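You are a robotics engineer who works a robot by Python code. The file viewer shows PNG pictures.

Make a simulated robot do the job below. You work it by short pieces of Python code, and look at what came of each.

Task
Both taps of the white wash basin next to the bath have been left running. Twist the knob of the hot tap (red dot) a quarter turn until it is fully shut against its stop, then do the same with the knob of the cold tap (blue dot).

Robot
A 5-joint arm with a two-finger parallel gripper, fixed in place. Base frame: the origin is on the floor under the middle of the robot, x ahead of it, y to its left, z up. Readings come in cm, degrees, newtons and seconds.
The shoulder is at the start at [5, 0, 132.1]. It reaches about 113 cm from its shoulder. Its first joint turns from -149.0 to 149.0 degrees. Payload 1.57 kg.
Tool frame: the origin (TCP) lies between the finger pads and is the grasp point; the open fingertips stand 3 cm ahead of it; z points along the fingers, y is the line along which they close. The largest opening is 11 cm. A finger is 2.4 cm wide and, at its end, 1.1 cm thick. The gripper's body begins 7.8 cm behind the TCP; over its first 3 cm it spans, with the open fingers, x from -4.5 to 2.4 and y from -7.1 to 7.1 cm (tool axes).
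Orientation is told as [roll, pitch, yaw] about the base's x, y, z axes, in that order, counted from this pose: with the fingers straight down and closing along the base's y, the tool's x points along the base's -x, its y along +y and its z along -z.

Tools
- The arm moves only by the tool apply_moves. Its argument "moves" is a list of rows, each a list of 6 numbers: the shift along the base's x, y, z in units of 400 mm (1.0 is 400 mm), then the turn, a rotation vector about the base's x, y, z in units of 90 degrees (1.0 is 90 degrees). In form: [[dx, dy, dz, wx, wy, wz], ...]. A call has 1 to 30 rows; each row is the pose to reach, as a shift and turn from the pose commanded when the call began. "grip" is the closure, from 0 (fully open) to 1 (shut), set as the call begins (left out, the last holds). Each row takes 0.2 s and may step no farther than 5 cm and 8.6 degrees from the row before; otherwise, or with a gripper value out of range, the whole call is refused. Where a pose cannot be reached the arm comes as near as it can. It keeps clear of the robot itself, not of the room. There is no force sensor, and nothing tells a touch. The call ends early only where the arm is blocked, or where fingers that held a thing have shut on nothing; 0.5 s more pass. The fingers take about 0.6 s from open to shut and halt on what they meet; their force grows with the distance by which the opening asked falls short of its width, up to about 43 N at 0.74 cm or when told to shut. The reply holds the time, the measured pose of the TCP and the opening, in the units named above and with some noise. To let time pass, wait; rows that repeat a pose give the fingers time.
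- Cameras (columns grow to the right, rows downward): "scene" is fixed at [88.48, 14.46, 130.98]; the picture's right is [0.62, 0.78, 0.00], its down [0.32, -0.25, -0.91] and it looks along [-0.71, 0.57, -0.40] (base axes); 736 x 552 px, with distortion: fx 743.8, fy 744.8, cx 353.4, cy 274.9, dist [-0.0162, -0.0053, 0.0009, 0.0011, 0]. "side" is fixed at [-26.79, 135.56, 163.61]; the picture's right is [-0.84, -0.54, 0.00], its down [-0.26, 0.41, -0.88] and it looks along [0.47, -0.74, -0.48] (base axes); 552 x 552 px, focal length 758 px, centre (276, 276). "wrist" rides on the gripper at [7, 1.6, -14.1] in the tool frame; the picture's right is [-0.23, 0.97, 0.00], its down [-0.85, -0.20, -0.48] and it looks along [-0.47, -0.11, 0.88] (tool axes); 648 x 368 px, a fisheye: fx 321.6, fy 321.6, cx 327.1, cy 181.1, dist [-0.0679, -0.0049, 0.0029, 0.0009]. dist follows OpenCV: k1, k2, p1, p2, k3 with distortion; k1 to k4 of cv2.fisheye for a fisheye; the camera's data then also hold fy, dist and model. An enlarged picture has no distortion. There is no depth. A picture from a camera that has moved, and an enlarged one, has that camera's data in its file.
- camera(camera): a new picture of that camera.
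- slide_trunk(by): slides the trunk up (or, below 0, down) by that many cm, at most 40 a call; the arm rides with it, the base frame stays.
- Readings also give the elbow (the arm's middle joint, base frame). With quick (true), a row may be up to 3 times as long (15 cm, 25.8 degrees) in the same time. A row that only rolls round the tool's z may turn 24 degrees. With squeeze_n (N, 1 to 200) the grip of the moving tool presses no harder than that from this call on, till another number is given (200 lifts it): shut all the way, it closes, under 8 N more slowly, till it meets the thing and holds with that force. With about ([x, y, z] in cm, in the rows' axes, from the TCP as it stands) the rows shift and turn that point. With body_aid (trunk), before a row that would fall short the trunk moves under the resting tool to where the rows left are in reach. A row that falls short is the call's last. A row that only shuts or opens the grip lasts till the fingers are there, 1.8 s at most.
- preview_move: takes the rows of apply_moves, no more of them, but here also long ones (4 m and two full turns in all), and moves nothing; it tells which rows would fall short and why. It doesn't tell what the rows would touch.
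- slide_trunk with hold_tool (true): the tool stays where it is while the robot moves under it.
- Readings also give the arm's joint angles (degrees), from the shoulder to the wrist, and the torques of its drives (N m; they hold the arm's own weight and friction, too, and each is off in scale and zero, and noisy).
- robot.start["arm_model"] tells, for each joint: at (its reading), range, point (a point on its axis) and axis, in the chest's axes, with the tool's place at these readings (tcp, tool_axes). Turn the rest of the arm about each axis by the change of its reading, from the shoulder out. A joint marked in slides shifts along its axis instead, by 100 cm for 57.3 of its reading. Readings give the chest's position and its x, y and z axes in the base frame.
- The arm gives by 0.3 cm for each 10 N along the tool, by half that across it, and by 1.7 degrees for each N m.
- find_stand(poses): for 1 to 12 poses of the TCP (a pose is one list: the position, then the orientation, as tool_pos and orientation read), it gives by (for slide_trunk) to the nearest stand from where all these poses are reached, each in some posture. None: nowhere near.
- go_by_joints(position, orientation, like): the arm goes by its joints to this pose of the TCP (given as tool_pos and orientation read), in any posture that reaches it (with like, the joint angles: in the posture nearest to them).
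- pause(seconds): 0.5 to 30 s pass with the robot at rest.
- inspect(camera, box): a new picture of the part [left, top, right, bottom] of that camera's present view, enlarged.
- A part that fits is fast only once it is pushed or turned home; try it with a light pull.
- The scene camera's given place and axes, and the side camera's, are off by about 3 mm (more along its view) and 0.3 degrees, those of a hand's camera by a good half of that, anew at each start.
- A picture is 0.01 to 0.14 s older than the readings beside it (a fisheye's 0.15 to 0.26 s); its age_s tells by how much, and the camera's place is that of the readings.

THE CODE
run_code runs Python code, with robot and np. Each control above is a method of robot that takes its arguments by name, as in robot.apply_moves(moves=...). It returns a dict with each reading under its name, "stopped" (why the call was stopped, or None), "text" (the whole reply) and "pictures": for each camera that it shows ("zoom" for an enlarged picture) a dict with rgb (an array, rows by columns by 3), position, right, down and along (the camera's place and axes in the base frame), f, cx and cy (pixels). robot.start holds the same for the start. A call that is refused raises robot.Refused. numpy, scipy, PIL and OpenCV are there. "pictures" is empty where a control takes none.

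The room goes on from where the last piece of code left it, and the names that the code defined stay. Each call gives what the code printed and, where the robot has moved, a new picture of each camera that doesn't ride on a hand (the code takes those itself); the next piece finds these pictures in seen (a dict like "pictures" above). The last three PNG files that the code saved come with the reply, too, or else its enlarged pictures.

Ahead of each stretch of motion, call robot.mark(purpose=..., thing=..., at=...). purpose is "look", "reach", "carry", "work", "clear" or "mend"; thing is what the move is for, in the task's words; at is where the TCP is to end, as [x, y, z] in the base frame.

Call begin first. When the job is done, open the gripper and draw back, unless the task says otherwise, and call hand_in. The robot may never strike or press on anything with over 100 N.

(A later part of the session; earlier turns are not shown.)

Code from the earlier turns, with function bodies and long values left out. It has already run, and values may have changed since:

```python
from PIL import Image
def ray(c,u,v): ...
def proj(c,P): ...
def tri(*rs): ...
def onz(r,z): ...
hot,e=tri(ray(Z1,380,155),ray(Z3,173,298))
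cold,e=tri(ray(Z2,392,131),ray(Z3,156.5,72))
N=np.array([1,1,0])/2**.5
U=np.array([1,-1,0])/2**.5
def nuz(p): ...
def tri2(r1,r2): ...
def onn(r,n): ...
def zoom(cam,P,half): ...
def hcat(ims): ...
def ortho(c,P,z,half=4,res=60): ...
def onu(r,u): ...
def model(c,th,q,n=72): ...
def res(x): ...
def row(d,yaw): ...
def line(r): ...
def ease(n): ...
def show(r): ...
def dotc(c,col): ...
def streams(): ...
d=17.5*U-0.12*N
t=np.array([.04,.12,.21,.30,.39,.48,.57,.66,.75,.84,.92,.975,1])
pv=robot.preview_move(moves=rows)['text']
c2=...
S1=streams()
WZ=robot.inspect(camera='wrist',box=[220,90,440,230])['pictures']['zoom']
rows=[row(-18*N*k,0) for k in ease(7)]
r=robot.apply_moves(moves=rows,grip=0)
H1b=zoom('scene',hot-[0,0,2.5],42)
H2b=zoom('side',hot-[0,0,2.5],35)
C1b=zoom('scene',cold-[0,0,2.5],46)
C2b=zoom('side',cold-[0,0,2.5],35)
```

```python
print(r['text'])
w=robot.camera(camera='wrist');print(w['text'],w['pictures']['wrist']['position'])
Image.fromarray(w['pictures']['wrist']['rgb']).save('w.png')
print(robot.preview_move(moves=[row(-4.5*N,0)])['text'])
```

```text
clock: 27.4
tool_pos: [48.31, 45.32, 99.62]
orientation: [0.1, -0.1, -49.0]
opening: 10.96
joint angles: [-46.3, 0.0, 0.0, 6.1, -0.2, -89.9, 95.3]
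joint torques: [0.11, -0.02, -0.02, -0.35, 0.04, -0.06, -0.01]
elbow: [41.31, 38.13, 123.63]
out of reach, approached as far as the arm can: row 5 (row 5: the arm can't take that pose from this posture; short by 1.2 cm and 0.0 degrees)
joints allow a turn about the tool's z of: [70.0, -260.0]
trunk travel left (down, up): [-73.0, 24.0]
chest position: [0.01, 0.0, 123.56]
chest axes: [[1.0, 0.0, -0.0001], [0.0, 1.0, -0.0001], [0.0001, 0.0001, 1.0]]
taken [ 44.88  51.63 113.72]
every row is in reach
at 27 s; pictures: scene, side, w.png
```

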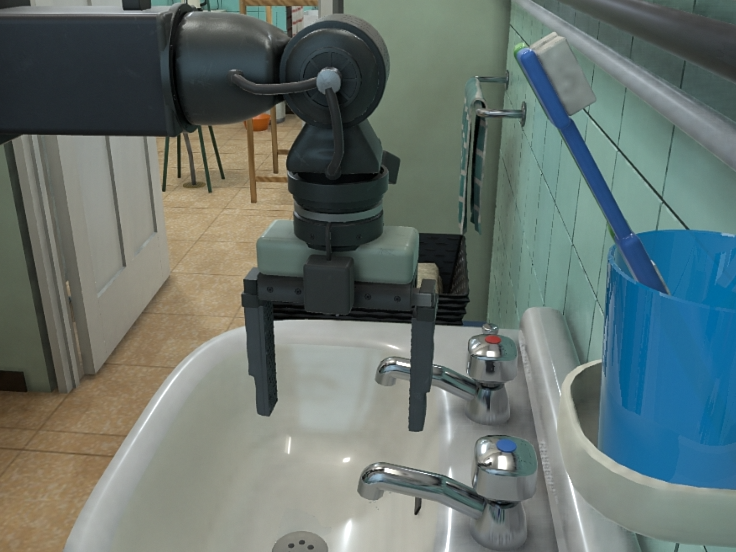

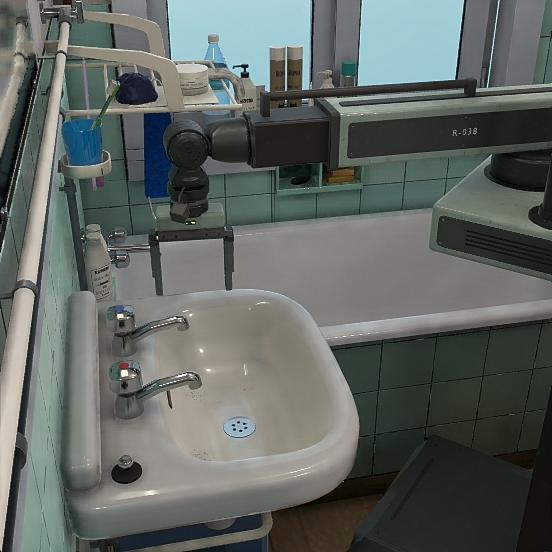

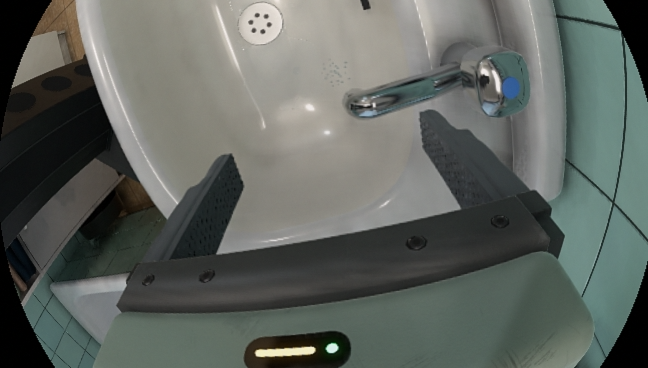

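```python
robot.mark(purpose='clear',thing='knob of the cold tap (blue dot)',at=[48.3,45.3,108.3])
r=robot.slide_trunk(by=8.7);show(r)
Image.fromarray(hcat(streams())).save('s.png')
```

```text
{'stopped': None, 'clock': 28.9, 'tool_pos': [48.46, 45.26, 108.37], 'orientation': [0.0, -0.1, -49.0], 'opening': 10.96, 'joint angles': [-46.3, 0.0, 0.0, 6.1, -0.2, -90.0, 95.3], 'joint torques': [0.08, -0.02, 0.0, -0.1, 0.01, -0.02, -0.01]}
at 29 s; pictures: scene, side, s.png
```

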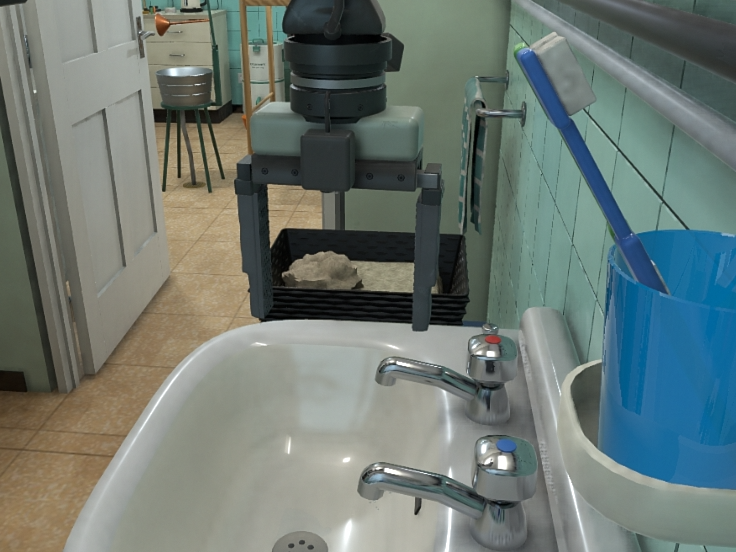

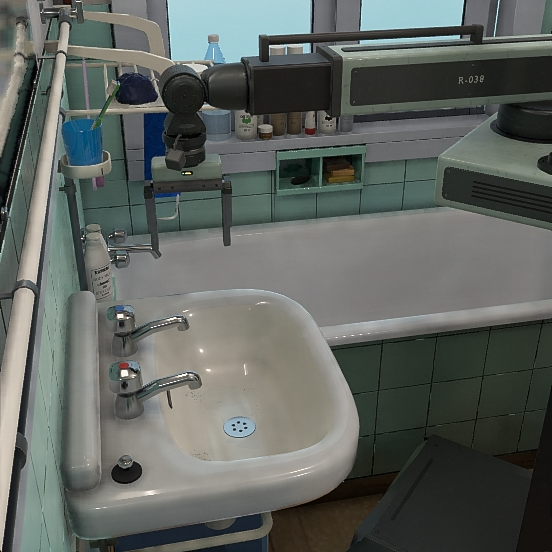

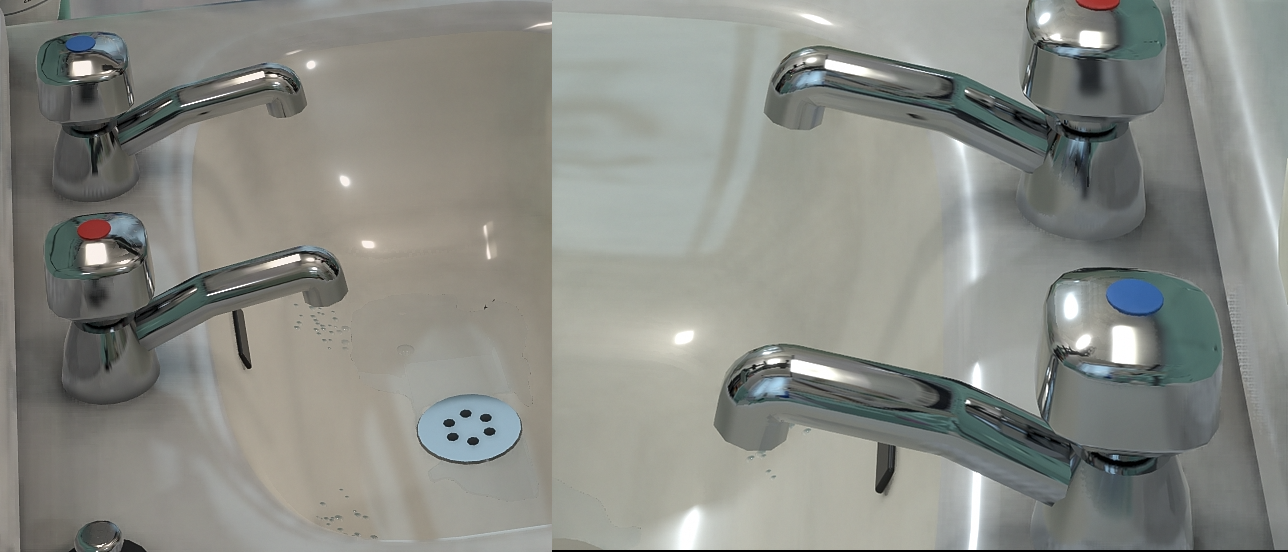

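Request:
hand_in()

```text
Handed in.
```

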